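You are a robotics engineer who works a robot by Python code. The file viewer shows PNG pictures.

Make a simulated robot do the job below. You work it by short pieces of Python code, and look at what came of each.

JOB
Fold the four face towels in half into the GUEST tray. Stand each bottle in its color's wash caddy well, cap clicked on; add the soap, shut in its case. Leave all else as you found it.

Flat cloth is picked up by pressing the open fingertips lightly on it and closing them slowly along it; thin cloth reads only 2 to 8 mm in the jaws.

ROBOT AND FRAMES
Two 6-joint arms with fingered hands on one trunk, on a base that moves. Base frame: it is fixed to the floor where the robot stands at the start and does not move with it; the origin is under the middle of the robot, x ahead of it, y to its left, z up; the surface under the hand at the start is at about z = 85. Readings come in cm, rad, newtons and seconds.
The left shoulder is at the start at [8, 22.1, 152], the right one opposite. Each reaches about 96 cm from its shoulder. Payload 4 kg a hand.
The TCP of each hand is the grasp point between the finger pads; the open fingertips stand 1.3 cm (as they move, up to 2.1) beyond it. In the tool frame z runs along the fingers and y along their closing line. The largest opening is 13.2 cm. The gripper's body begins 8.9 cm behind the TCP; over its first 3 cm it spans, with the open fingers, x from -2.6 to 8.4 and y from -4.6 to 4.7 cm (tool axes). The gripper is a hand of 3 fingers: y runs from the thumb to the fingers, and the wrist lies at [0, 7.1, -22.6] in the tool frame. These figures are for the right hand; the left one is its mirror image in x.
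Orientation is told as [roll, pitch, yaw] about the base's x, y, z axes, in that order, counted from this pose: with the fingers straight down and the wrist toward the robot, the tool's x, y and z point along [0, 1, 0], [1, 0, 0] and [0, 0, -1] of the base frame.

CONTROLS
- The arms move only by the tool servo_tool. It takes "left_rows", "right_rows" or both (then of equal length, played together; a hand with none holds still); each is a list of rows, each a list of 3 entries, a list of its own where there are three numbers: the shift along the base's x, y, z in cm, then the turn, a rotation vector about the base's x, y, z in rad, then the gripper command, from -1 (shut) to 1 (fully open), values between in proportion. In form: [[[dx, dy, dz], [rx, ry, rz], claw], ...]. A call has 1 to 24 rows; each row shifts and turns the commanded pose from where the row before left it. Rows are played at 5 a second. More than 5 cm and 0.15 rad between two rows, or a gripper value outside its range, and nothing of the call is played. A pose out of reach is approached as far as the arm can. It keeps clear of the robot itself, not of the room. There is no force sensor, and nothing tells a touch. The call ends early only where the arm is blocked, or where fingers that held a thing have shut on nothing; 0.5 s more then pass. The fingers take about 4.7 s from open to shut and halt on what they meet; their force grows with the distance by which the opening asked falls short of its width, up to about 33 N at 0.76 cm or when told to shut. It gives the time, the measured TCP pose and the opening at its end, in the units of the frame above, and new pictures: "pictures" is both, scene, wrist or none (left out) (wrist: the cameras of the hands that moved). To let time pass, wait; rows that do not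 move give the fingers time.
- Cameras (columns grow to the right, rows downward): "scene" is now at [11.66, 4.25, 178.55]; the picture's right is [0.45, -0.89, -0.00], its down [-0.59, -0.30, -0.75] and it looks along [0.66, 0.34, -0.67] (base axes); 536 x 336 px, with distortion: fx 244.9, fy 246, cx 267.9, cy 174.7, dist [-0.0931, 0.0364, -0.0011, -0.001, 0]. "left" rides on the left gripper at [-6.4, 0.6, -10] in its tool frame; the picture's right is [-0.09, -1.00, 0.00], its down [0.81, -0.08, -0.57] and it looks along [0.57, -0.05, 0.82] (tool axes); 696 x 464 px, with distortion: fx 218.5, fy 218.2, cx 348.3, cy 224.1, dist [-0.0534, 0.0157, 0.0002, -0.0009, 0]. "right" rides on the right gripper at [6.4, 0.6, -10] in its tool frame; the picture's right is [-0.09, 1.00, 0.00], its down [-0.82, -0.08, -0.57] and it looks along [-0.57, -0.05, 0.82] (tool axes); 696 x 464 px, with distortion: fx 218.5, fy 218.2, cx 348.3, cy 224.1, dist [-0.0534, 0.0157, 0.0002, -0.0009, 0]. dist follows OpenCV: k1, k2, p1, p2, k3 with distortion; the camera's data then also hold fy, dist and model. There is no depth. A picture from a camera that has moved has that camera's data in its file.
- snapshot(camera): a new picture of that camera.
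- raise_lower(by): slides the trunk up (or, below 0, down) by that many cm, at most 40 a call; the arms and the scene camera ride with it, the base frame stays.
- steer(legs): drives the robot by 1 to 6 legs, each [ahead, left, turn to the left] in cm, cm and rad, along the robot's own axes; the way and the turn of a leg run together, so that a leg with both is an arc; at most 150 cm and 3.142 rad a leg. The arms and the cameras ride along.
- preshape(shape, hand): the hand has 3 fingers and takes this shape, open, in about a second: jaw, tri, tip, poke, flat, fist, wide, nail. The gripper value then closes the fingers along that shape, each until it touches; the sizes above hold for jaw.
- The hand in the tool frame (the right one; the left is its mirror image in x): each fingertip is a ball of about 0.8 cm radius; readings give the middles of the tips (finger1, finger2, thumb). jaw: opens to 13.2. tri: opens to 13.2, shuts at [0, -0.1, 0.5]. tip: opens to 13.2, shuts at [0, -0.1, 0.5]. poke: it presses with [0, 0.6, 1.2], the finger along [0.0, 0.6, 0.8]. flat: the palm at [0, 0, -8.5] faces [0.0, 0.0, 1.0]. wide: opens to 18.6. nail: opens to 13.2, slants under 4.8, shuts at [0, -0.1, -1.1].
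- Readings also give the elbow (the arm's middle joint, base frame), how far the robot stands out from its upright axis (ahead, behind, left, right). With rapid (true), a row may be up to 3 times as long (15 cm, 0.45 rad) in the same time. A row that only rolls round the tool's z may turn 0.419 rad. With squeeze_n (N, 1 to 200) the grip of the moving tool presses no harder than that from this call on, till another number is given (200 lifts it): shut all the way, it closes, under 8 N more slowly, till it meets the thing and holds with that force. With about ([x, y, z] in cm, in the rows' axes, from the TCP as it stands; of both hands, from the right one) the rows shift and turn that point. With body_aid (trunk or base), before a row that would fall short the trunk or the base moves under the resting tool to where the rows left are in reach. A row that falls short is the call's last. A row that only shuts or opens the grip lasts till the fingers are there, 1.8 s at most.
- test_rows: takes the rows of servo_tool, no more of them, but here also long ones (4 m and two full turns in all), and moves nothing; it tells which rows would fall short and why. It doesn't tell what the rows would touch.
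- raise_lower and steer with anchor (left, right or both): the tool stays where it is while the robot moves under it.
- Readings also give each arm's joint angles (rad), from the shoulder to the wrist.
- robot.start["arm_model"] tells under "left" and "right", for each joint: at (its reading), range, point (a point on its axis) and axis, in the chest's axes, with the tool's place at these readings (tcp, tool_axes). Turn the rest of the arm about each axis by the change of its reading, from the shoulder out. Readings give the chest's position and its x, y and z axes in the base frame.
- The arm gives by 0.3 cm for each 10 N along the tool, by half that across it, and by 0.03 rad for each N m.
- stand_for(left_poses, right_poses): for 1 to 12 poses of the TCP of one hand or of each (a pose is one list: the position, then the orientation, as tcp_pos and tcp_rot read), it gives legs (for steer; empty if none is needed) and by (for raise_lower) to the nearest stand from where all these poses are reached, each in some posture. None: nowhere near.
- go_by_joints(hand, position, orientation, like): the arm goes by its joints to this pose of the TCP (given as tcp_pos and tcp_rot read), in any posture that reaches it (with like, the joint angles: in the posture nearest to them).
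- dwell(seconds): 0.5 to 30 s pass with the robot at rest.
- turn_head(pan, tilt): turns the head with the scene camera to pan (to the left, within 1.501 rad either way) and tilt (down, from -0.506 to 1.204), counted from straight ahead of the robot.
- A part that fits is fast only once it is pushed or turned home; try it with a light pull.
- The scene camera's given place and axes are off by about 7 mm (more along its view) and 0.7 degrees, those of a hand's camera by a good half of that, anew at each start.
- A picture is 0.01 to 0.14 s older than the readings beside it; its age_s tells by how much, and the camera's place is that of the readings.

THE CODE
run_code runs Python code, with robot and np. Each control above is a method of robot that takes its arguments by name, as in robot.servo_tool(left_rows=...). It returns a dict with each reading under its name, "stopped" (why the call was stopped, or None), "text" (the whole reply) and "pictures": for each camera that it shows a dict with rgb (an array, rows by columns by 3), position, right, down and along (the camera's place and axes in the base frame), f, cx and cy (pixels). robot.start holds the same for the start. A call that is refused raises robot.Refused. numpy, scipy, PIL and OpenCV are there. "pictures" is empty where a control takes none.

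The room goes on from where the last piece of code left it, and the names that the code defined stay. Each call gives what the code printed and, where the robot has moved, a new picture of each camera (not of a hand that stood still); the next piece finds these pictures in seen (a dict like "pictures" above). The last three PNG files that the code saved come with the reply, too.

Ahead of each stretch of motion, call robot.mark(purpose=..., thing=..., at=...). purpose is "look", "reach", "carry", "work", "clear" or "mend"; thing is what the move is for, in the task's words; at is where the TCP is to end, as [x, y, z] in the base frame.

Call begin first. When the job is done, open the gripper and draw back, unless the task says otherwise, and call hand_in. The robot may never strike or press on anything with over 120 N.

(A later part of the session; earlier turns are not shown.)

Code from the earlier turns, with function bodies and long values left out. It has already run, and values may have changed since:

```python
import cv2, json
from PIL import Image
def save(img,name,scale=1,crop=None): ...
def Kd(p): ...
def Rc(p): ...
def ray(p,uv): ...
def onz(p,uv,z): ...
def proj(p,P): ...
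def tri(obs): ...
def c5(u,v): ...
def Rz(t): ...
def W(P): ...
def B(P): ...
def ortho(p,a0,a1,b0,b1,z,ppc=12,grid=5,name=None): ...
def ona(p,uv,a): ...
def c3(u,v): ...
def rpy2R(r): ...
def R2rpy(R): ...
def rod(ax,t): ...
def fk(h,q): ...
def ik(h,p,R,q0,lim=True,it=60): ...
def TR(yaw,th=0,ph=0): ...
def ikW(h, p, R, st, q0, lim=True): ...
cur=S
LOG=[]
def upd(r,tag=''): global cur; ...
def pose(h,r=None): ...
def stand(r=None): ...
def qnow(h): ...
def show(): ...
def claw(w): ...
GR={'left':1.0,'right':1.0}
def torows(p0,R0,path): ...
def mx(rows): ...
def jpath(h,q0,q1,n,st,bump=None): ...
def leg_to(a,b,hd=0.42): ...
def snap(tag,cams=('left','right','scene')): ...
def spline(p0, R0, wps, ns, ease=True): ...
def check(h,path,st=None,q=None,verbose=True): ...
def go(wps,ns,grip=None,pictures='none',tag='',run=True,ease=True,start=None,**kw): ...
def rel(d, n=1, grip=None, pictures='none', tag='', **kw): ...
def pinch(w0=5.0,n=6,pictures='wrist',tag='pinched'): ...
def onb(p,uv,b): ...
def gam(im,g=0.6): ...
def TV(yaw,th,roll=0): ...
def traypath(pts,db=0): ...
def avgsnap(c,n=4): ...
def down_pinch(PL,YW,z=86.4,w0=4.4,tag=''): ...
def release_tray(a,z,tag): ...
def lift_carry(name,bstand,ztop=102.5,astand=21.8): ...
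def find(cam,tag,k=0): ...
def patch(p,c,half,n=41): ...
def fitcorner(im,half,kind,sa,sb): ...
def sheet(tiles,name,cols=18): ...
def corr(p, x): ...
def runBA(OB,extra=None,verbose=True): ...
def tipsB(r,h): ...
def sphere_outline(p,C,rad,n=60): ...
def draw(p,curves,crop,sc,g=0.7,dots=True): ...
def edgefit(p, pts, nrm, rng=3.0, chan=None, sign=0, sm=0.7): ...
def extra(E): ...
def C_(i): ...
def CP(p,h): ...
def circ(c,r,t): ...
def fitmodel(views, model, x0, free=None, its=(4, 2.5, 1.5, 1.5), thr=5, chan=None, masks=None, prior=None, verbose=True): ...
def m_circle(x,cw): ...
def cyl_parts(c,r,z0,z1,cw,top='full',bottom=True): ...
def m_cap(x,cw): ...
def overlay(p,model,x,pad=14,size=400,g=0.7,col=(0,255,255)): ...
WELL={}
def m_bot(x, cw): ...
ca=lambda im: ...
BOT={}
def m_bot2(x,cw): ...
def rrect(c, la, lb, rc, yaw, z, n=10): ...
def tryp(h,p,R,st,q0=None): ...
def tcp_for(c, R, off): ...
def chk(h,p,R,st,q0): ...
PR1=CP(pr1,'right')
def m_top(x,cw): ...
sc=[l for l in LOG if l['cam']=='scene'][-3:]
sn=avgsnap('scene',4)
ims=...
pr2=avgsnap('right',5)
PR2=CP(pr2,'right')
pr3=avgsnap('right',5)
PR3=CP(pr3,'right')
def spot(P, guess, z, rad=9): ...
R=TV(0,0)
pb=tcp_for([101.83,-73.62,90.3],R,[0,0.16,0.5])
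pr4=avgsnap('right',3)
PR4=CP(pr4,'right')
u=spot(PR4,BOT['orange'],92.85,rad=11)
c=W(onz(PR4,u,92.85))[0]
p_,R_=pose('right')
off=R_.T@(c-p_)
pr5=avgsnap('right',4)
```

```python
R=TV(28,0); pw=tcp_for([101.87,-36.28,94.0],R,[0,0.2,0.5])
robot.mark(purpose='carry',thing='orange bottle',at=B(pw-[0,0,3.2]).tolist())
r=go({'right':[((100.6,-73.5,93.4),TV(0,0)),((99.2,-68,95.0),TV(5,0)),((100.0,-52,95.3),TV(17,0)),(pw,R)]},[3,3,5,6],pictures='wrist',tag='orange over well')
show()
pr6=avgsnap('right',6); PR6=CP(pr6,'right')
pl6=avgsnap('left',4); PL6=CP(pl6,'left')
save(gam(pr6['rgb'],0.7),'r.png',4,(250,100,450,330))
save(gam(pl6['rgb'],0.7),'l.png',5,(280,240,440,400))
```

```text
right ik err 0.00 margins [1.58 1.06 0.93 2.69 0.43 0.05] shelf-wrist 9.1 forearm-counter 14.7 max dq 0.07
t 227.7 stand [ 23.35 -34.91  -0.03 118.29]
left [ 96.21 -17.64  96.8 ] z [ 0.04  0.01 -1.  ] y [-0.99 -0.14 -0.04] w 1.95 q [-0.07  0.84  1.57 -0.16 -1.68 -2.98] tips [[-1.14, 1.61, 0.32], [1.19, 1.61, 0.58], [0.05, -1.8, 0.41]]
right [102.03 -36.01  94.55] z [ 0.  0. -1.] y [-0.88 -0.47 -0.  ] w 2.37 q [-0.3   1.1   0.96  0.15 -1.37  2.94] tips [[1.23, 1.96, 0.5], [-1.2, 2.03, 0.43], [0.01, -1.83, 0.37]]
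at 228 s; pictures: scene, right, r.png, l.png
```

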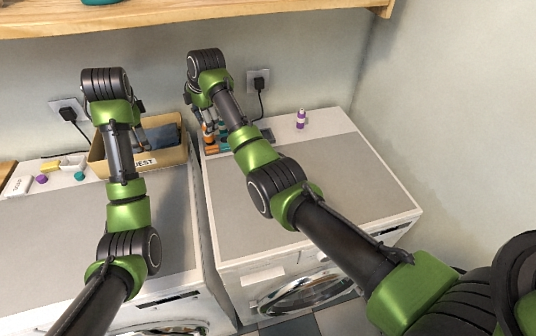

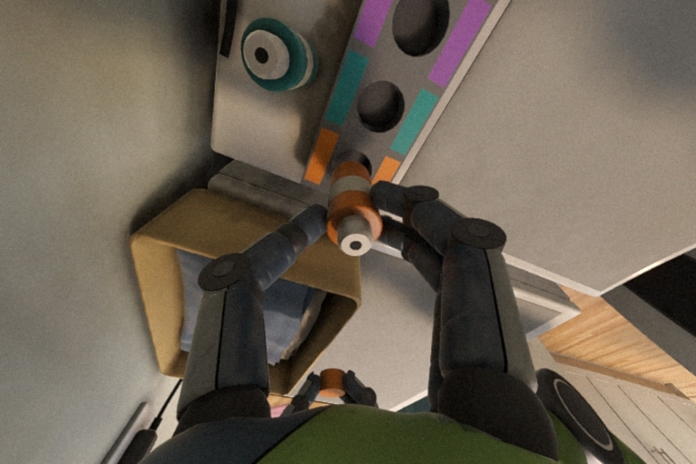

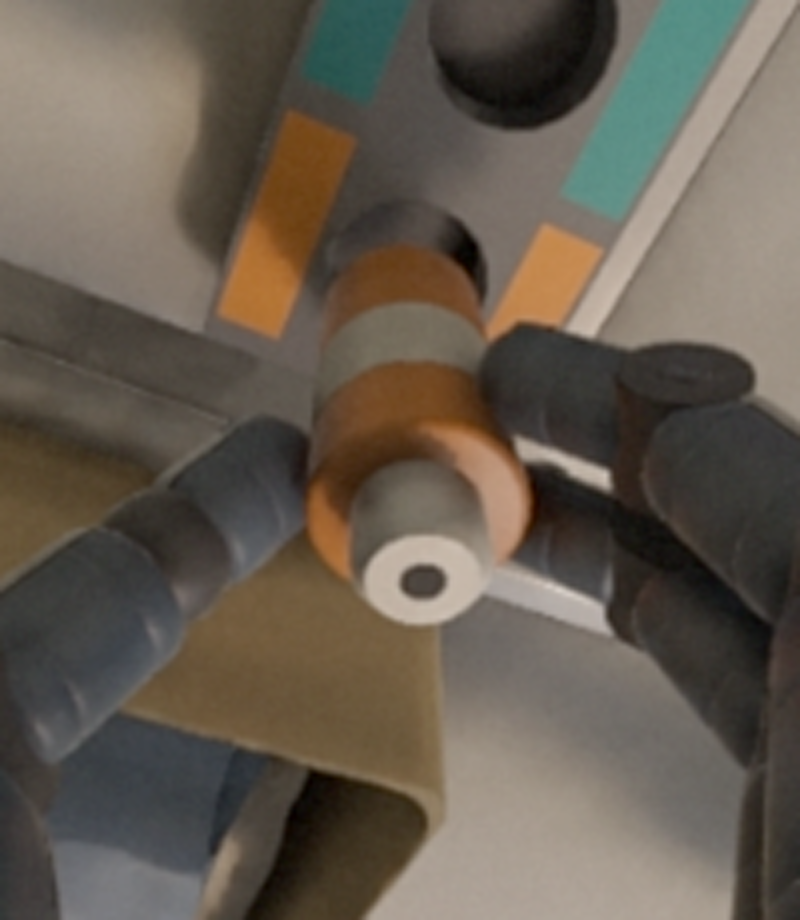

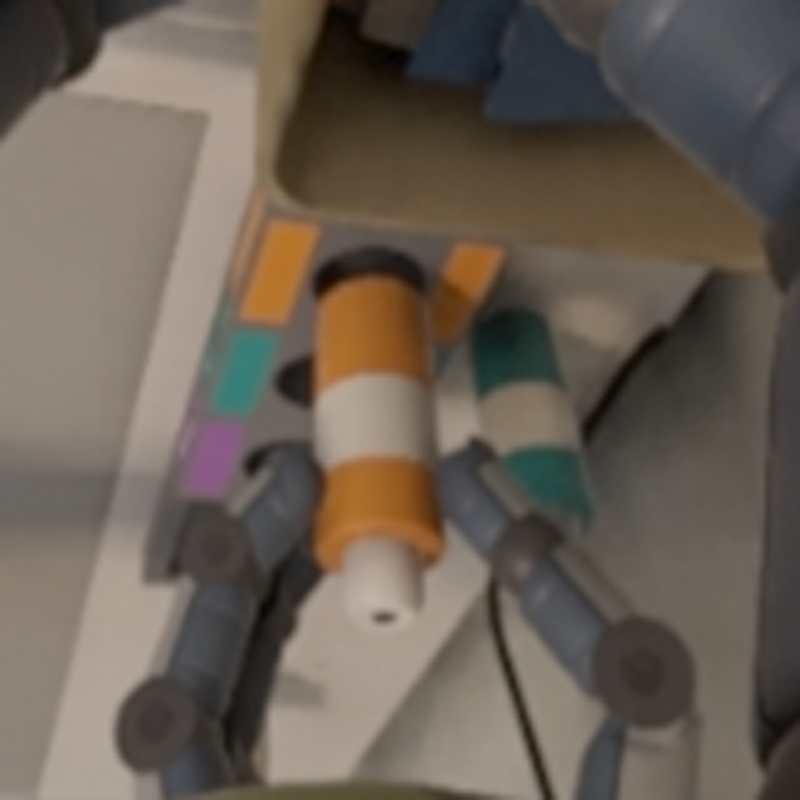

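```python
def tilt_R(ta,tb):
    u=np.array([ta,tb,1.]);u/=np.linalg.norm(u);v=np.cross([0,0,1.],u);s=np.linalg.norm(v)
    return np.eye(3) if s<1e-9 else rod(v/s,np.arcsin(s))
def m_held(x,cw):
    # base centre a,b,z ; tilt ta,tb
    Rt=tilt_R(x[3],x[4]);c=np.array(x[:3]);cl=Rt.T@(cw-c)
    L=cyl_parts(np.zeros(2),1.46,0.05,4.6,cl,top='no')
    L+=[circ((0,0,7.85),0.25,np.linspace(0,2*np.pi,20,endpoint=False)),circ((0,0,7.85),0.68,np.linspace(0,2*np.pi,28,endpoint=False))]
    return [l@Rt.T+c for l in L]
# radii of the nozzle's top and hole, from the standing bottle
u=spot(PR4,BOT['orange'],92.85,rad=11); c=W(onz(PR4,u,92.85))[0]
print(fitmodel([PR4],m_circle,[*c,0.25],free=[0,1,3],its=(2,1.5)),fitmodel([PR4],m_circle,[*c,0.68],free=[0,1,3],its=(2,1.5)))
p_,R_=pose('right'); c0=p_+R_@[0,0.1,5.8]
xs=fitmodel([PR4],m_held,[101.85,-73.62,85,0,0],free=[0,1,3,4])
xh=fitmodel([PR6],m_held,[*c0,-0.02,-0.01],free=[0,1,3,4])
xh2=fitmodel([PR6,PL6],m_held,xh,free=[0,1,2,3,4])
ims=[overlay(PR4,m_held,xs),overlay(PR6,m_held,xh),overlay(PL6,m_held,xh2)]
ims2=[]
for k in ('purple','teal'):
    xw=fitmodel([PR6],m_circle,WELL[k],free=[0,1,3]); ims2.append(overlay(PR6,m_circle,xw))
xw=fitmodel([PR6],m_circle,WELL['orange'],free=[0,1],masks=[lambda U:U[:,1]<166]); ims2.append(overlay(PR6,m_circle,xw))
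xw=fitmodel([PL6],m_circle,WELL['orange'],free=[0,1],masks=[lambda U:U[:,1]<297])
for k in ('purple','teal'): fitmodel([PR6,PR1],m_circle,WELL[k],free=[0,1,2,3])
Image.fromarray(np.vstack([np.hstack(ims),np.hstack(ims2)])).save('o.png')
```

```text
[101.849, -73.618, 92.85, 0.282] n [48] med 0.10
[101.853, -73.641, 92.85, 0.69] n [34] med 0.07
[101.85 -73.62  92.85   0.28] [101.85 -73.64  92.85   0.69]
[101.855, -73.681, 85.0, -0.0, 0.004] n [75] med 0.21
[101.868, -35.948, 88.75, -0.026, -0.015] n [80] med 0.52
[101.879, -35.983, 88.876, -0.024, -0.023] n [81, 80] med 0.40
[101.846, -46.285, 87.7, 1.654] n [31] med 0.10
[101.879, -41.255, 87.7, 1.647] n [46] med 0.10
[101.978, -36.282, 87.744, 1.628] n [19] med 0.17
[101.946, -36.398, 87.744, 1.628] n [26] med 0.10
[101.838, -46.265, 87.717, 1.638] n [31, 48] med 0.20
[101.878, -41.257, 87.724, 1.639] n [46, 48] med 0.20
at 228 s; pictures: o.png
```

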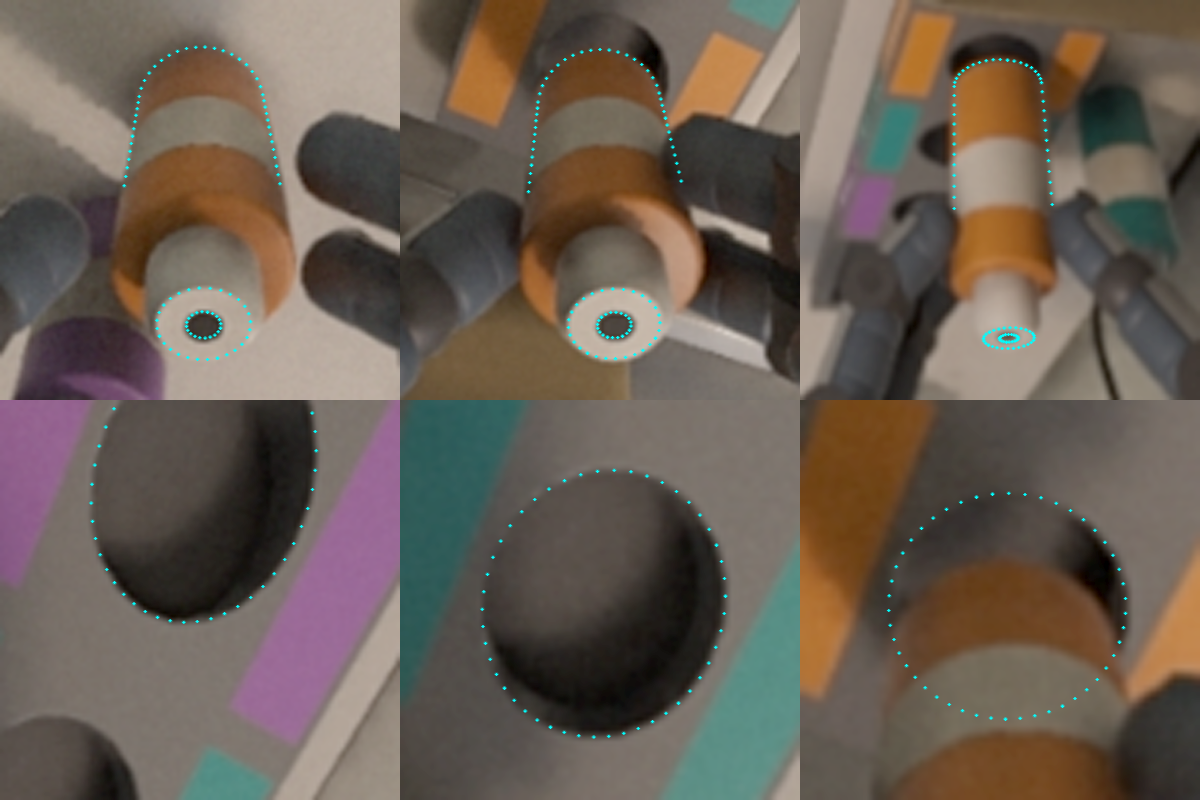

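```python
WELL['purple'][:]=[101.84,-46.27,87.72,1.64];WELL['teal'][:]=[101.88,-41.26,87.72,1.64];WELL['orange'][:]=[101.92,-36.26,87.72,1.64]
for z in (85.3,85.5,85.7,85.9):
    pass
ims=[]
for z in (85.2,85.5,85.8):
    ims.append(cv2.resize(draw(PR6,[(proj(PR6,B(circ((*WELL['purple'][:2],z),1.64,np.linspace(0,2*np.pi,40)))),(0,255,255)),(proj(PR6,B(circ((*WELL['teal'][:2],z),1.64,np.linspace(0,2*np.pi,40)))),(0,255,255))],np.array((345,0,465,140)),4,0.45),(480,560)))
Image.fromarray(np.hstack(ims)).save('o.png')
def place_pose(h,c,ta,tb,target):
    p,R=pose(h);Rt=tilt_R(ta,tb).T
    return np.array(target,float)+Rt@(p-np.array(c)),Rt@R
pp,RR=place_pose('right',[101.875,-35.96,88.78],-0.025,-0.018,[101.92,-36.26,88.1]); print(pp,chk('right',pp,RR,stand(),qnow('right')))
```

```text
[102.22 -36.2   93.86] e0.00 elbow 0.90 j7m 0.07 j6m 0.64 sh 10.3 fc 20.6
at 228 s; pictures: o.png
```

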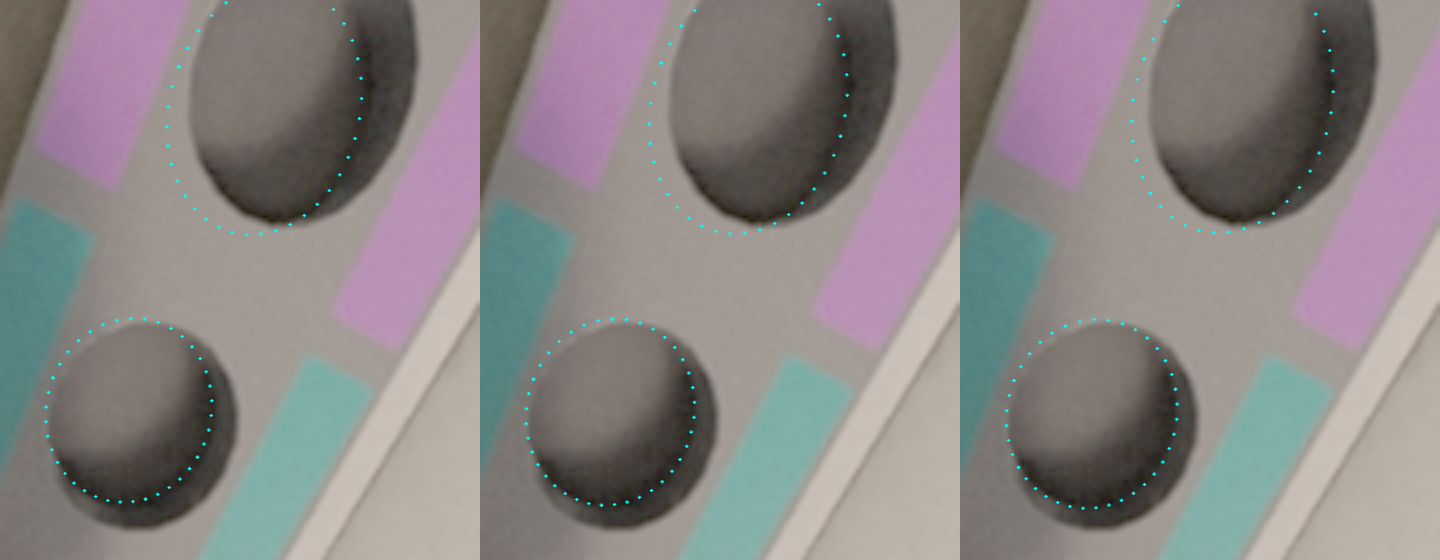

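```python
r=go({'right':[(pp,RR)]},[2],tag='orange at rim')
pr7=avgsnap('right',4); PR7=CP(pr7,'right'); PL7=CP(avgsnap('left',4),'left')
p_,R_=pose('right'); print(p_)
xh=fitmodel([PR7],m_held,[101.92,-36.26,88.1+p_[2]-pp[2],0,0],free=[0,1,3,4])
xh2=fitmodel([PR7,PL7],m_held,xh,free=[0,1,2,3,4])
d=np.r_[WELL['orange'][:2]-(xh[:2]+xh2[:2])/2,0]; print('off',d)
if np.linalg.norm(d)<0.25:
    r=go({'right':[(p_+d+[0,0,-0.5],R_),(p_+d+[0,0,-(xh[2]-85.5)],R_)]},[1,4],tag='orange in well'); print('aim',p_+d+[0,0,-(xh[2]-85.5)])
show()
pr8=avgsnap('right',4); PR8=CP(pr8,'right'); PL8=CP(avgsnap('left',4),'left')
save(gam(pr8['rgb'],0.7),'r.png',4,(250,100,450,330))
save(gam(PL8['rgb'],0.7),'l.png',5,(280,240,440,400))
```

```text
right ik err 0.00 margins [1.57 1.04 0.87 2.72 0.63 0.07] shelf-wrist 10.1 forearm-counter 20.1 max dq 0.03
[102.22 -36.23  93.84]
[101.902, -36.301, 88.076, 0.023, 0.007] n [81] med 0.37
[101.895, -36.339, 88.175, 0.026, 0.002] n [79, 72] med 0.34
off [0.02 0.06 0.  ]
right ik err 0.00 margins [1.57 1.05 0.86 2.72 0.65 0.07] shelf-wrist 10.9 forearm-counter 19.3 max dq 0.01
aim [102.25 -36.17  91.26]
t 230.6 stand [ 23.35 -34.91  -0.03 118.3 ]
left [ 96.16 -17.64  96.84] z [ 0.04  0.   -1.  ] y [-0.99 -0.14 -0.04] w 1.95 q [-0.07  0.84  1.57 -0.16 -1.68 -2.98] tips [[-1.14, 1.61, 0.32], [1.19, 1.61, 0.58], [0.05, -1.8, 0.41]]
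right [102.24 -36.24  91.5 ] z [-0.02 -0.01 -1.  ] y [-0.88 -0.47  0.02] w 2.33 q [-0.3   1.09  0.89  0.14 -1.32  2.93] tips [[1.23, 1.96, 0.5], [-1.2, 2.03, 0.43], [-0.01, -1.99, 0.44]]
at 231 s; pictures: scene, right, r.png, l.png
```

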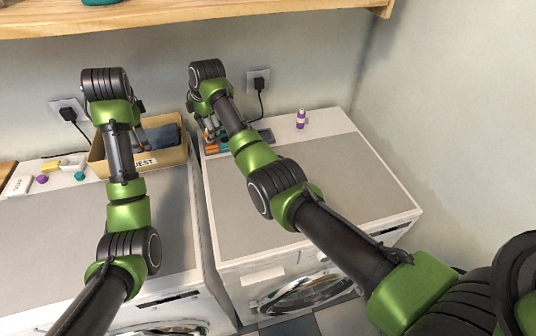

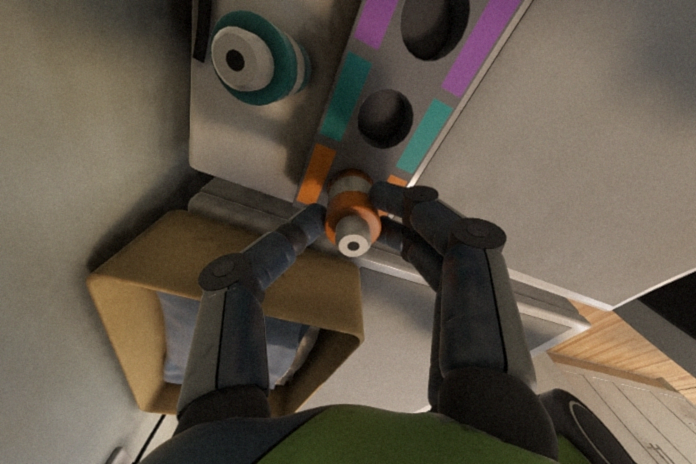

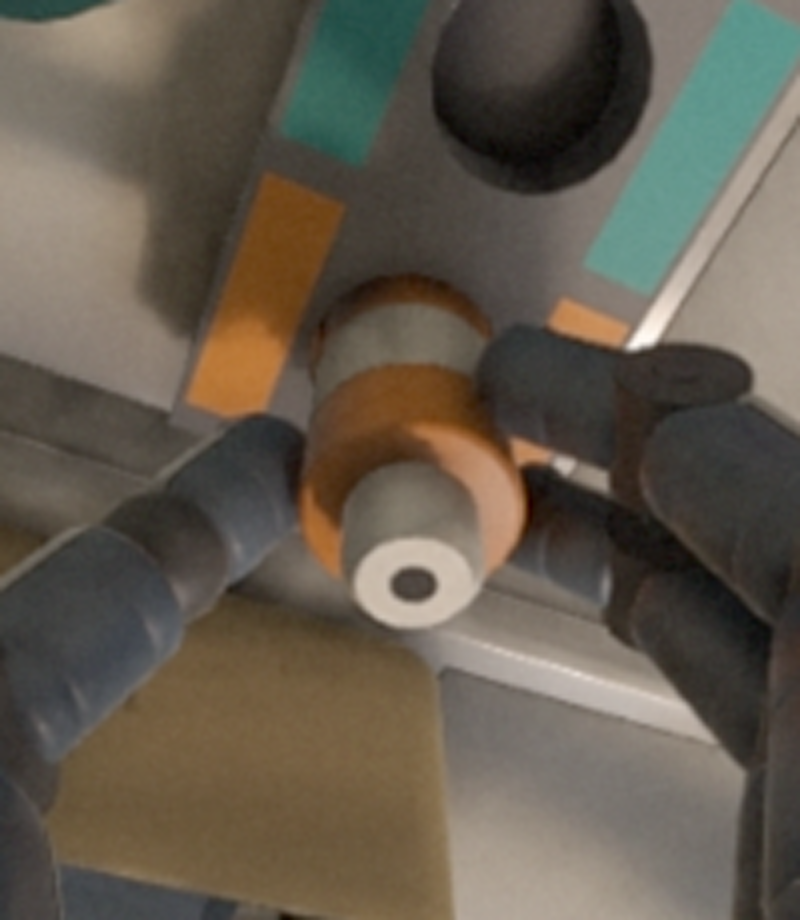

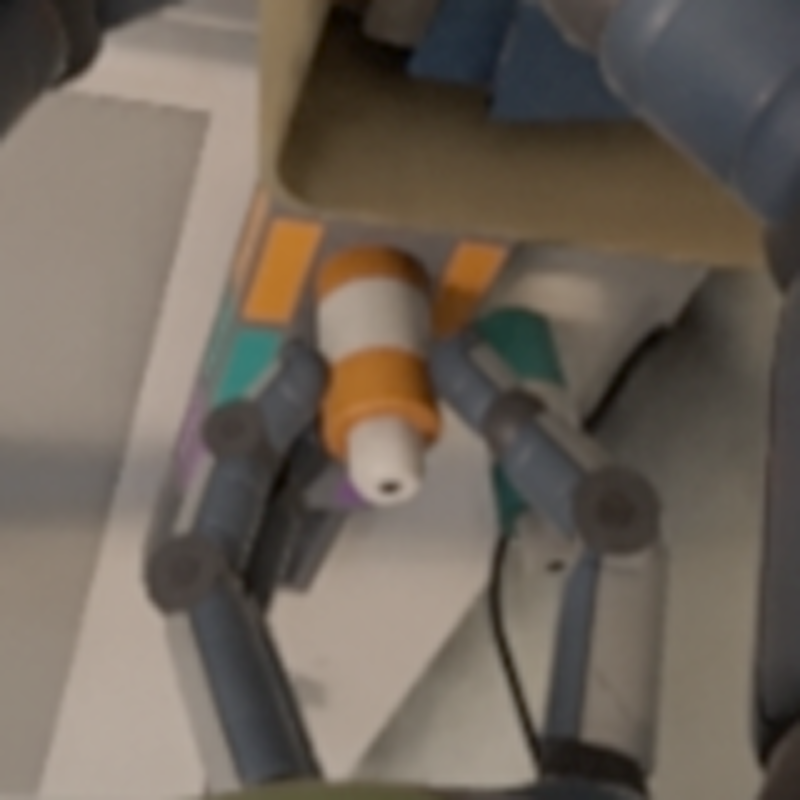

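```python
robot.mark(purpose='clear',thing='orange bottle',at=B([102.2,-36.3,95.5]).tolist())
r=upd(robot.servo_tool(right_rows=[[[0,0,0],[0,0,0],claw(4.0)]],pictures='none'),'release orange');GR['right']=claw(4.0)
PR9=CP(avgsnap('right',3),'right'); PL9=CP(avgsnap('left',3),'left')
u=spot(PR9,WELL['orange'],93.5,rad=11); v=spot(PL9,WELL['orange'],93.5,rad=5)
print('orange top',W(np.array(tri([(PR9,u),(PL9,v)])[0])),W(onz(PR9,u,93.5)),cur['right_gripper_width'],pose('right')[0])
R=TV(3,0); pb=tcp_for([104.41,-70.13,90.3],R,[0,0.16,0.5])
robot.mark(purpose='reach',thing='purple bottle',at=B(pb).tolist())
p_,R_=pose('right')
r=go({'right':[(p_+[0,-0.2,3.9],TV(28,0)),((102.0,-44,96.2),TV(22,0)),((102.6,-60,95.8),TV(10,0)),(pb+[0,0,3.9],R)]},[3,3,4,4],pictures='wrist',tag='over purple 2')
show()
PR10=CP(avgsnap('right',4),'right')
u=spot(PR10,BOT['purple'],92.85); print(u,W(onz(PR10,u,92.85)))
```

```text
orange top [102.01 -36.33  93.72] [[101.95 -36.15  93.5 ]] 3.97 [102.23 -36.26  91.19]
right ik err 0.01 margins [1.58 1.03 0.87 2.7  0.51 0.05] shelf-wrist 8.2 forearm-counter 17.6 max dq 0.07
t 235.9 stand [ 23.35 -34.91  -0.03 118.29]
left [ 96.21 -17.72  96.82] z [ 0.04  0.01 -1.  ] y [-0.99 -0.14 -0.04] w 1.95 q [-0.07  0.84  1.57 -0.16 -1.68 -2.98] tips [[-1.14, 1.61, 0.32], [1.19, 1.61, 0.58], [0.05, -1.8, 0.41]]
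right [104.59 -70.08  94.71] z [-0.  0. -1.] y [-1.   -0.06  0.  ] w 3.97 q [ 0.16  1.12  0.92  0.16 -1.36  2.92] tips [[1.19, 2.79, 0.54], [-1.21, 2.78, 0.64], [0.06, -2.86, 0.44]]
[351.21 202.8 ] [[104.41 -70.14  92.85]]
at 236 s; pictures: scene, right
```

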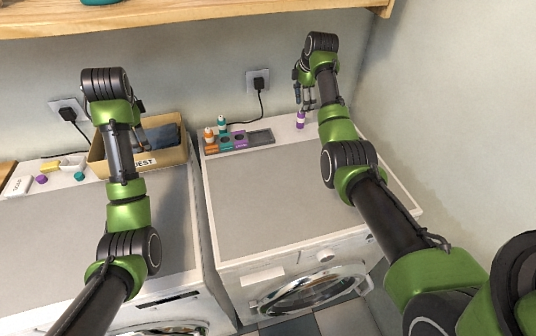

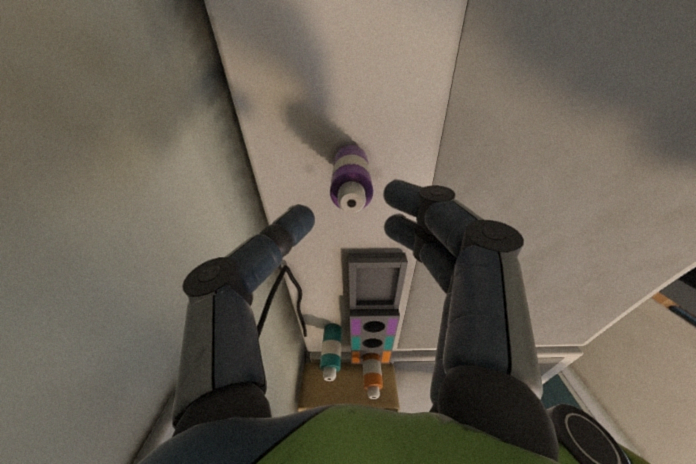

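```python
R=TV(3,0); pb=tcp_for([104.41,-70.14,90.3],R,[0,0.2,0.5])
r=go({'right':[(pb,R)]},[4],grip={'right':[claw(4.0)]*2+[claw(3.6)]*2},tag='at purple')
P=CP(avgsnap('right',3),'right')
u=spot(P,BOT['purple'],92.85,rad=11); c=W(onz(P,u,92.85))[0]; p_,R_=pose('right'); off=R_.T@(c-p_); print(c,off)
if abs(off[0])<0.25 and abs(off[1]-0.2)<0.25:
    r=upd(robot.servo_tool(right_rows=[[[0,0,0],[0,0,0],-1]],squeeze_n=6,pictures='none'),'grip purple');GR['right']=-1
    print('w',cur['right_gripper_width'])
    if 2.1<cur['right_gripper_width']<2.7:
        R=TV(20,0); pw=tcp_for([*WELL['purple'][:2],93.75],R,[0,0.2,0.5])
        robot.mark(purpose='carry',thing='purple bottle',at=B(pw-[0,0,2.7]).tolist())
        r=go({'right':[(p_+[-0.4,0.6,2.9],TV(4,0)),((102.6,-60,95.2),TV(11,0)),(pw,R)]},[3,4,5],pictures='wrist',tag='purple over well')
show()
PR11=CP(avgsnap('right',6),'right'); PL11=CP(avgsnap('left',4),'left')
p_,R_=pose('right'); c0=p_+R_@[0,0.1,5.8]
xh=fitmodel([PR11],m_held,[*c0,0,0],free=[0,1,3,4])
xw=fitmodel([PR11],m_circle,WELL['purple'],free=[0,1],masks=[lambda U:U[:,1]<168])
Image.fromarray(np.hstack([overlay(PR11,m_held,xh,size=500),overlay(PR11,m_circle,xw,size=500)])).save('o.png')
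```

```text
right ik err 0.01 margins [1.7  1.04 0.85 2.7  0.66 0.09] shelf-wrist 10.3 forearm-counter 19.1 max dq 0.02
[104.42 -70.14  92.85] [ 0.03  0.19 -2.  ]
w 2.33
right ik err 0.01 margins [1.7  1.07 0.86 2.69 0.52 0.05] shelf-wrist 9.2 forearm-counter 17.0 max dq 0.06
t 241.9 stand [ 23.35 -34.91  -0.03 118.29]
left [ 96.21 -17.67  96.81] z [ 0.04  0.01 -1.  ] y [-0.99 -0.14 -0.04] w 1.95 q [-0.07  0.84  1.57 -0.16 -1.68 -2.98] tips [[-1.14, 1.61, 0.32], [1.19, 1.61, 0.58], [0.05, -1.8, 0.41]]
right [101.99 -46.21  94.3 ] z [-0.01 -0.   -1.  ] y [-0.94 -0.33  0.01] w 2.29 q [-0.17  1.02  1.11  0.13 -1.45  2.97] tips [[1.18, 2.07, 0.52], [-1.21, 1.94, 0.54], [-0.05, -1.93, 0.33]]
[101.846, -46.289, 88.501, -0.008, -0.007] n [79] med 0.41
[101.877, -46.318, 87.72, 1.64] n [14] med 0.19
at 242 s; pictures: scene, right, o.png
```

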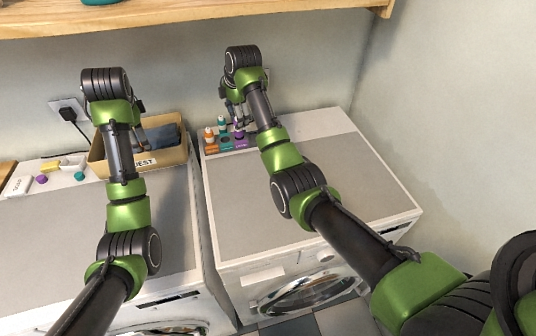

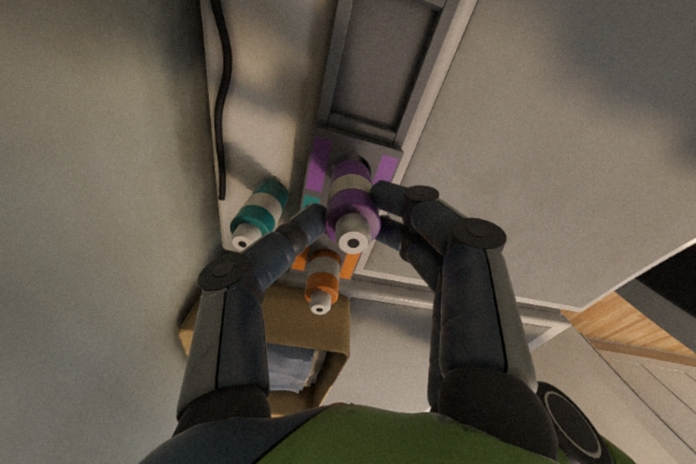

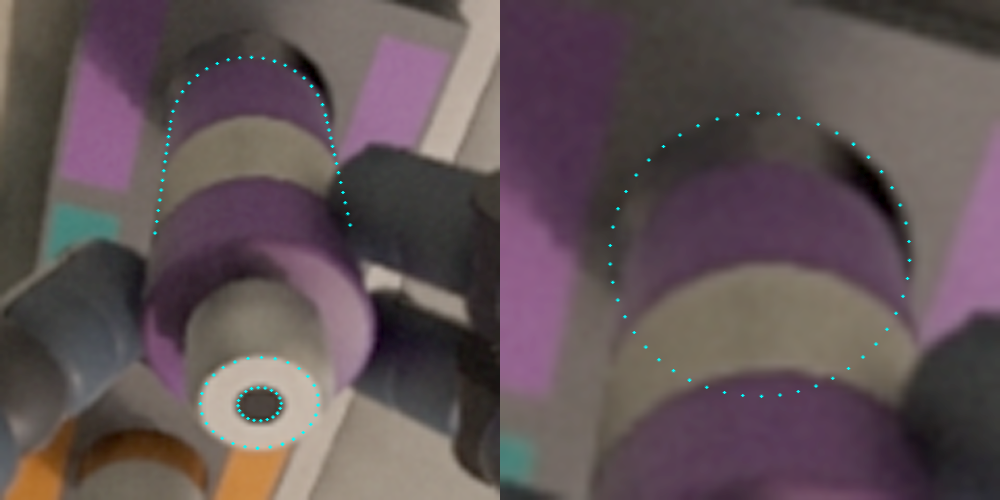

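```python
obs=[(P_,spot(P_,BOT['teal'],92.85,rad=rr)) for P_,rr in ((PR6,12),(PR9,14),(PR11,8))]
t=tri(obs); ct=W(np.array(t[0])); print('teal top',ct,t[1:])
obs=[(PR9,spot(PR9,(102.0,-36.3),93.7,rad=11)),(PR11,spot(PR11,(102.0,-36.3),93.7,rad=6)),(PL11,spot(PL11,(102.0,-36.3),93.7,rad=5))]
t=tri(obs); print('orange top',W(np.array(t[0])),t[1:])
p_,R_=pose('right'); aim=p_+[0.01,0.01,-(88.5-85.75)]
r=go({'right':[(aim,R_)]},[5],tag='purple in well'); print('aim',aim,pose('right')[0])
if pose('right')[0][2]-aim[2]<0.4:
    robot.mark(purpose='clear',thing='purple bottle',at=B(aim+[0,0,4]).tolist())
    r=upd(robot.servo_tool(right_rows=[[[0,0,0],[0,0,0],claw(4.0)]],pictures='none'),'release purple');GR['right']=claw(4.0)
    PR12=CP(avgsnap('right',3),'right')
    R=TV(21,3); pb=tcp_for([*ct[:2],90.3],R,[0,0.2,0.5]); print(pb)
    robot.mark(purpose='reach',thing='teal bottle',at=B(pb).tolist())
    p_,R_=pose('right')
    r=go({'right':[(p_+[0,0,3.9],TV(20,0)),((105,-44,96.0),TV(20,1.5)),(pb+[0,0,3.9],R)]},[3,2,3],pictures='wrist',tag='over teal')
show()
PR13=CP(avgsnap('right',4),'right')
u=spot(PR13,ct,92.85); print(u,W(onz(PR13,u,92.85)))
```

```text
teal top [108.47 -41.46  92.85] ([array([-0.2, -0. ]), array([0.2, 0. ]), array([0., 0.])],)
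orange top [102.08 -36.58  93.94] ([array([ 1.6, -1. ]), array([-0.4,  0.8]), array([ 0.3, -0.3])],)
right ik err 0.01 margins [1.71 1.14 1.07 2.73 0.55 0.04] shelf-wrist 10.3 forearm-counter 15.9 max dq 0.01
aim [102.   -46.2   91.55] [102.04 -46.16  91.62]
[108.63 -41.4   90.81]
right ik err 0.01 margins [1.66 0.87 0.52 2.72 0.53 0.04] shelf-wrist 8.6 forearm-counter 16.3 max dq 0.15
t 247.0 stand [ 23.35 -34.91  -0.03 118.29]
left [ 96.21 -17.65  96.8 ] z [ 0.04  0.01 -1.  ] y [-0.99 -0.14 -0.04] w 1.95 q [-0.07  0.84  1.57 -0.16 -1.68 -2.98] tips [[-1.14, 1.61, 0.32], [1.19, 1.61, 0.58], [0.05, -1.8, 0.41]]
right [108.79 -41.47  94.7 ] z [ 0.05  0.01 -1.  ] y [-0.93 -0.36 -0.05] w 3.93 q [-0.21  1.3   0.54  0.14 -1.1   2.94] tips [[1.19, 2.86, 0.47], [-1.19, 2.8, 0.6], [-0.1, -2.92, 0.37]]
[354.42 204.44] [[108.45 -41.47  92.85]]
at 247 s; pictures: scene, right
```

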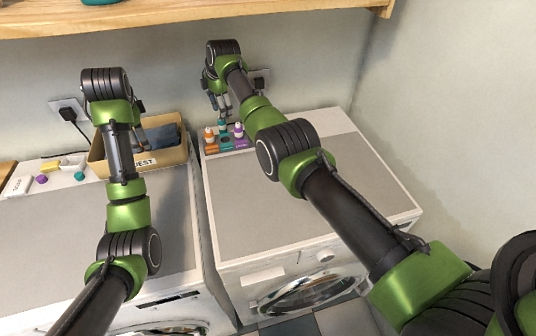

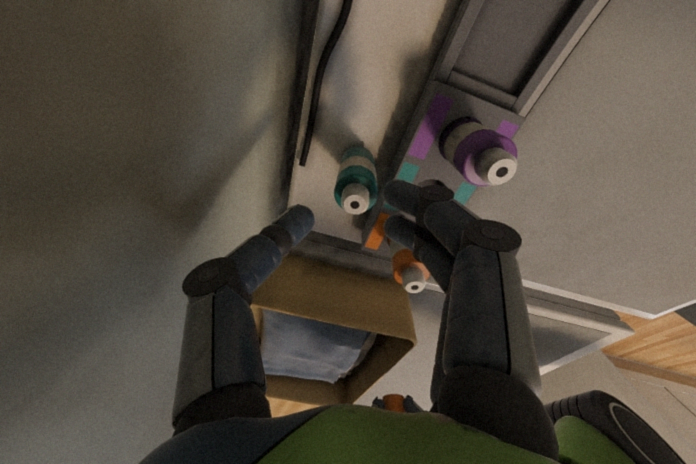

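```python
R=TV(21,3); pb=tcp_for([108.46,-41.47,90.3],R,[0,0.2,0.5])
r=go({'right':[(pb,R)]},[4],grip={'right':[claw(4.0)]*2+[claw(3.6)]*2},tag='at teal')
P=CP(avgsnap('right',3),'right')
u=spot(P,ct,92.85,rad=11); c=W(onz(P,u,92.85))[0]; p_,R_=pose('right'); off=R_.T@(np.r_[c[:2],90.3]-p_); print(c,off)
if abs(off[0])<0.25 and abs(off[1]-0.2)<0.3:
    d=R_@np.array([off[0],off[1]-0.2,0]); d[2]=0
    rows=([[B(d).tolist(),[0,0,0],GR['right']]] if np.linalg.norm(d)>0.12 else [])+[[[0,0,0],[0,0,0],-1]]
    r=upd(robot.servo_tool(right_rows=rows,squeeze_n=6,pictures='none'),'grip teal');GR['right']=-1
    p_,R_=pose('right'); print('w',cur['right_gripper_width'],p_)
    if 2.1<cur['right_gripper_width']<2.7:
        R=TV(22,3); pw=tcp_for([*WELL['teal'][:2],93.75],R,[0,0.2,0.5])
        robot.mark(purpose='carry',thing='teal bottle',at=B(pw-[0,0,2.7]).tolist())
        r=go({'right':[(p_+[-0.15,0,3.3],TV(21,3)),((105.3,-41.3,95.0),TV(21.5,3)),(pw,R)]},[3,2,3],pictures='wrist',tag='teal over well')
show()
PR14=CP(avgsnap('right',6),'right'); PL14=CP(avgsnap('left',4),'left')
p_,R_=pose('right'); c0=p_+R_@[0,0.45,5.8]
xh=fitmodel([PR14],m_held,[*c0,0,0],free=[0,1,3,4])
xw=fitmodel([PR14],m_circle,WELL['teal'],free=[0,1],masks=[lambda U:U[:,1]<168])
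Image.fromarray(np.hstack([overlay(PR14,m_held,xh,size=500),overlay(PR14,m_circle,xw,size=500)])).save('o.png')
```

```text
right ik err 0.01 margins [1.66 0.87 0.49 2.71 0.92 0.07] shelf-wrist 10.7 forearm-counter 25.2 max dq 0.02
[108.44 -41.46  92.85] [-0.02  0.09  0.53]
w 2.48 [108.48 -41.46  90.81]
right ik err 0.01 margins [1.64 0.9  0.53 2.72 0.61 0.02] shelf-wrist 9.8 forearm-counter 16.7 max dq 0.16
t 253.7 stand [ 23.35 -34.91  -0.03 118.29]
left [ 96.22 -17.65  96.8 ] z [ 0.04  0.01 -1.  ] y [-0.99 -0.14 -0.04] w 1.95 q [-0.07  0.84  1.57 -0.16 -1.68 -2.98] tips [[-1.14, 1.61, 0.32], [1.19, 1.61, 0.58], [0.05, -1.8, 0.41]]
right [102.08 -41.16  94.23] z [ 0.05  0.03 -1.  ] y [-0.93 -0.37 -0.05] w 2.39 q [-0.23  1.01  1.13  0.13 -1.39  3.  ] tips [[1.29, 2.13, 0.53], [-1.16, 1.93, 0.48], [0.03, -1.95, 0.33]]
[101.959, -41.106, 88.415, -0.019, -0.02] n [76] med 0.49
[101.967, -41.306, 87.72, 1.64] n [10] med 0.08
at 254 s; pictures: scene, right, o.png
```

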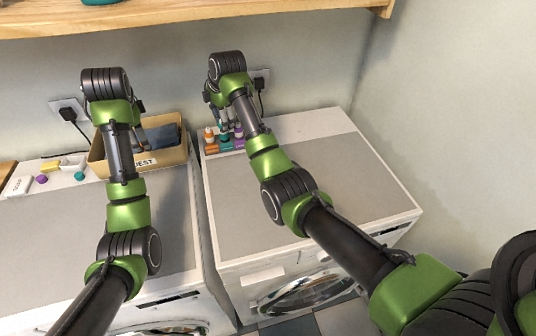

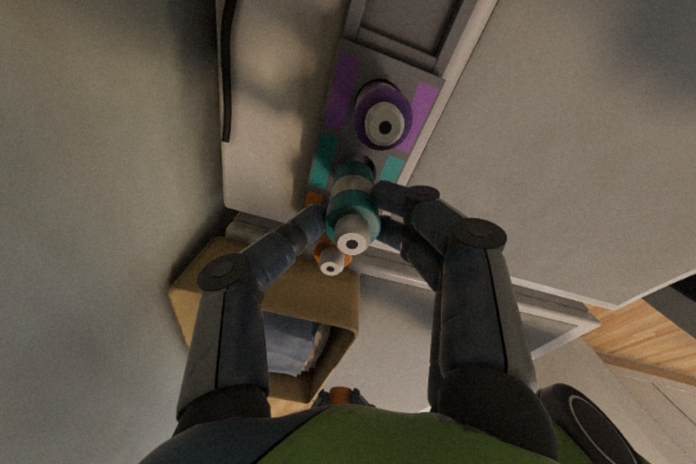

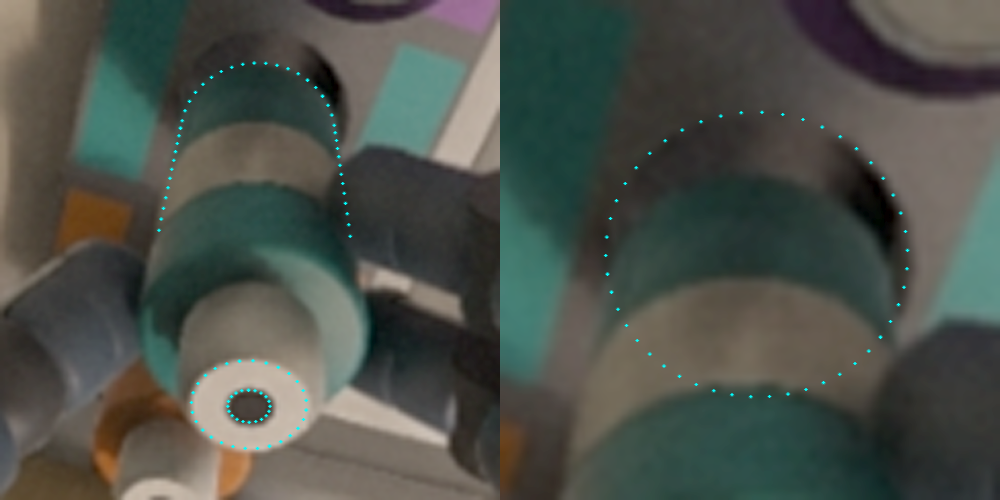

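```python
tg=np.array([101.9,-41.27,88.05])
pp,RR=place_pose('right',xh[:3],xh[3]*0.7,xh[4]*0.7,tg); Y=Rz(np.radians(2.5)); pp=tg+Y@(pp-tg); RR=Y@RR
aim=pp+[0,0,85.75-88.05]
r=go({'right':[(pp,RR),(aim,RR)]},[3,4],tag='teal in well'); print('aim',aim,pose('right')[0])
if pose('right')[0][2]-aim[2]<0.4:
    robot.mark(purpose='clear',thing='teal bottle',at=B([100.5,-62,96]).tolist())
    r=upd(robot.servo_tool(right_rows=[[[0,0,0],[0,0,0],claw(4.0)]],pictures='none'),'release teal');GR['right']=claw(4.0)
    PR15=CP(avgsnap('right',4),'right'); PL15=CP(avgsnap('left',4),'left')
    p_,R_=pose('right')
    r=go({'right':[(p_+[0,0,4.3],TV(24,2)),((101.3,-48,96.6),TV(19,1)),((100.5,-62,96),TV(9,0))]},[3,3,4],pictures='both',tag='right aside')
show()
PR16=CP(avgsnap('right',6),'right'); PL16=CP(avgsnap('left',6),'left')
save(gam(PR16['rgb'],0.7),'r.png',6,(270,260,420,410))
save(gam(PL16['rgb'],0.7),'l.png',6,(280,260,430,410))
```

```text
right ik err 0.00 margins [1.64 1.14 1.06 2.71 0.6  0.02] shelf-wrist 10.6 forearm-counter 16.0 max dq 0.02
aim [102.1  -41.24  91.56] [102.08 -41.26  91.6 ]
right ik err 0.01 margins [1.64 1.11 1.07 2.7  0.45 0.04] shelf-wrist 7.9 forearm-counter 16.0 max dq 0.07
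t 259.2 stand [ 23.35 -34.91  -0.03 118.29]
left [ 96.21 -17.7   96.81] z [ 0.04  0.01 -1.  ] y [-0.99 -0.14 -0.04] w 1.99 q [-0.07  0.84  1.57 -0.16 -1.68 -2.98] tips [[-1.14, 1.61, 0.32], [1.19, 1.61, 0.58], [0.0, -1.68, 0.36]]
right [100.47 -62.07  96.  ] z [-0.01  0.   -1.  ] y [-0.99 -0.16  0.  ] w 3.95 q [ 0.07  0.99  1.24  0.17 -1.55  2.94] tips [[1.19, 2.83, 0.49], [-1.22, 2.8, 0.47], [0.03, -2.97, 0.4]]
at 259 s; pictures: scene, right, r.png, l.png
```

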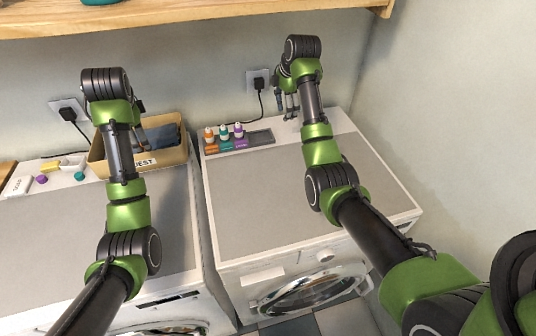

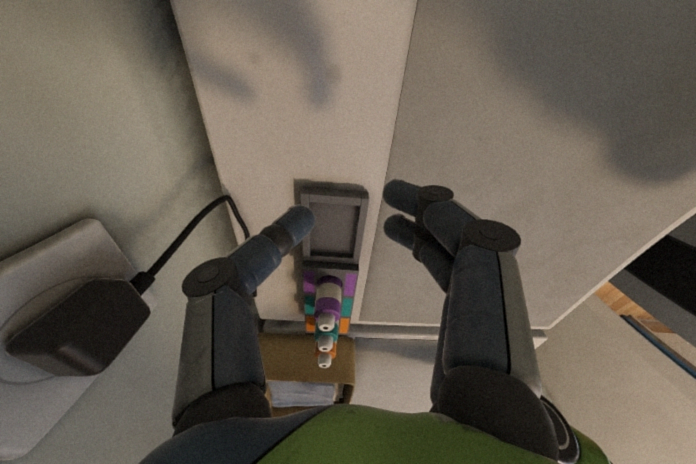

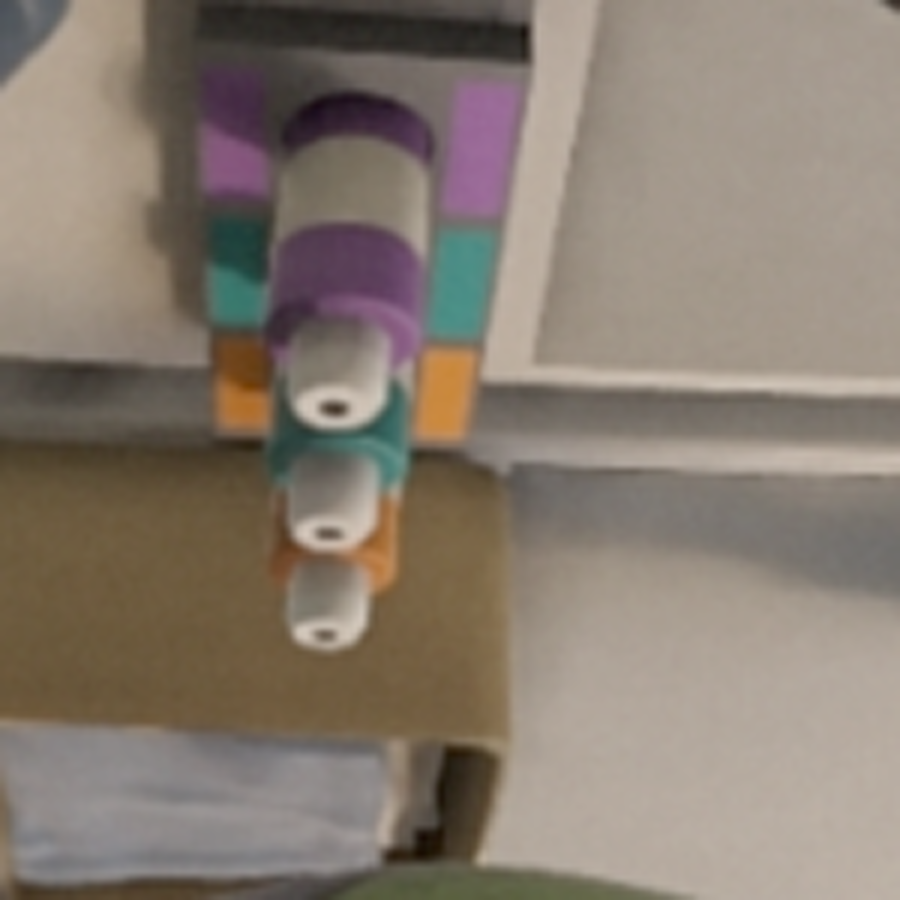

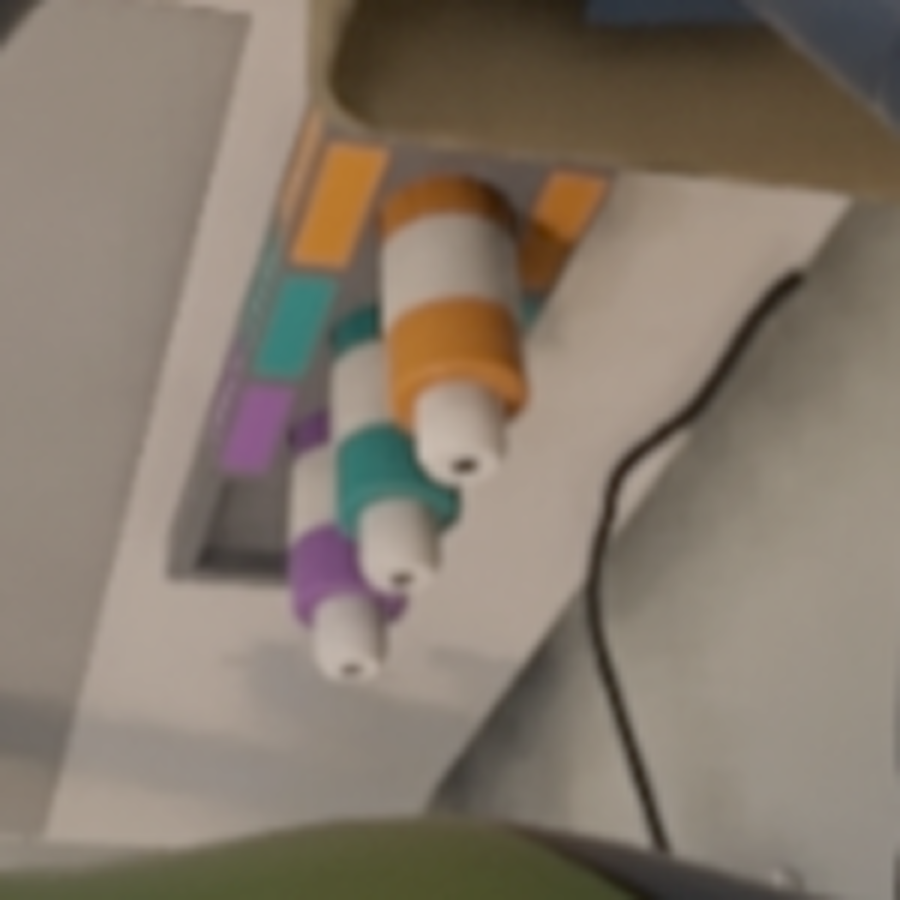

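```python
def spot2(P,c,rr=0.6):
    # hole centroid: weights inside the projected top face
    U=proj(P,B(circ(c,rr,np.linspace(0,2*np.pi,24,endpoint=False))))
    for it in range(3):
        x0,y0=np.floor(U.min(0)).astype(int)-2;x1,y1=np.ceil(U.max(0)).astype(int)+3;k=8
        g=cv2.resize(P['rgb'][y0:y1,x0:x1].astype(np.float32).mean(2),None,fx=k,fy=k,interpolation=cv2.INTER_CUBIC)
        m=np.zeros(g.shape,np.uint8);cv2.fillPoly(m,[np.round((U-[x0,y0]+0.5)*k-0.5).astype(np.int32)],1)
        v=g[m>0];lo,hi=v.min(),np.percentile(v,75);w=np.clip((lo+0.65*(hi-lo))-g,0,None)*m
        yy,xx=np.mgrid[:g.shape[0],:g.shape[1]];u=(np.array([(w*xx).sum(),(w*yy).sum()])/w.sum()+0.5)/k-0.5+[x0,y0]
        U=U+(u-U.mean(0))
    return u
TOP={}
for k,g,views in (('orange',(102.0,-36.35,93.7),(PR11,PR13,PR14,PR15,PR16,PL16)),('teal',(101.9,-41.3,93.65),(PR15,PR16,PL16)),('purple',(101.85,-46.27,93.65),(PR12,PR13,PR14,PR15,PR16,PL16))):
    obs=[(P_,spot2(P_,g)) for P_ in views]; t=tri(obs); TOP[k]=W(np.array(t[0])); print(k,TOP[k],np.round(t[1],1).tolist())
    t=tri(obs[:-1]); print('   right only',W(np.array(t[0])))
def m_hcap(x,cw):
    # top centre a,b,z ; tilt
    Rt=tilt_R(x[3],x[4]);c=np.array(x[:3]);cl=Rt.T@(cw-c)
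    L=cyl_parts(np.zeros(2),1.345,-1.68,0,cl,top='no')+[circ((0,0,0),1.335,np.linspace(0,2*np.pi,40,endpoint=False))]
    return [l@Rt.T+c for l in L]
p_,R_=pose('left'); c0=p_+R_@[0,0.2,-0.15]
xc=fitmodel([PL16],m_hcap,[*c0,0,0],free=[0,1,2,3,4],thr=4)
print('in tool',R_.T@(xc[:3]-p_),R_.T@tilt_R(*xc[3:])[:,2])
Image.fromarray(np.hstack([overlay(PL16,m_hcap,xc,size=500),overlay(PR6,m_hcap,xc,size=500),overlay(PR8,m_hcap,xc,size=500)])).save('o.png')
```

```text
orange [102.01 -36.33  93.7 ] [[0.2, 0.2], [0.0, -0.1], [0.1, -0.0], [0.1, -0.1], [-0.2, 0.1], [0.1, -0.1]]
   right only [102.01 -36.31  93.69]
teal [101.92 -41.39  93.75] [[0.8, -0.6], [-0.0, 0.4], [0.2, -0.2]]
   right only [101.92 -41.25  93.64]
purple [101.84 -46.26  93.73] [[0.2, 0.2], [0.3, -0.0], [0.1, -0.2], [0.7, -0.7], [-0.1, 0.4], [0.2, -0.4]]
   right only [101.84 -46.23  93.69]
[95.973, -17.783, 97.144, -0.064, -0.021] n [62] med 0.19
in tool [ 0.05  0.23 -0.34] [ 0.01  0.02 -1.  ]
at 259 s; pictures: o.png
```

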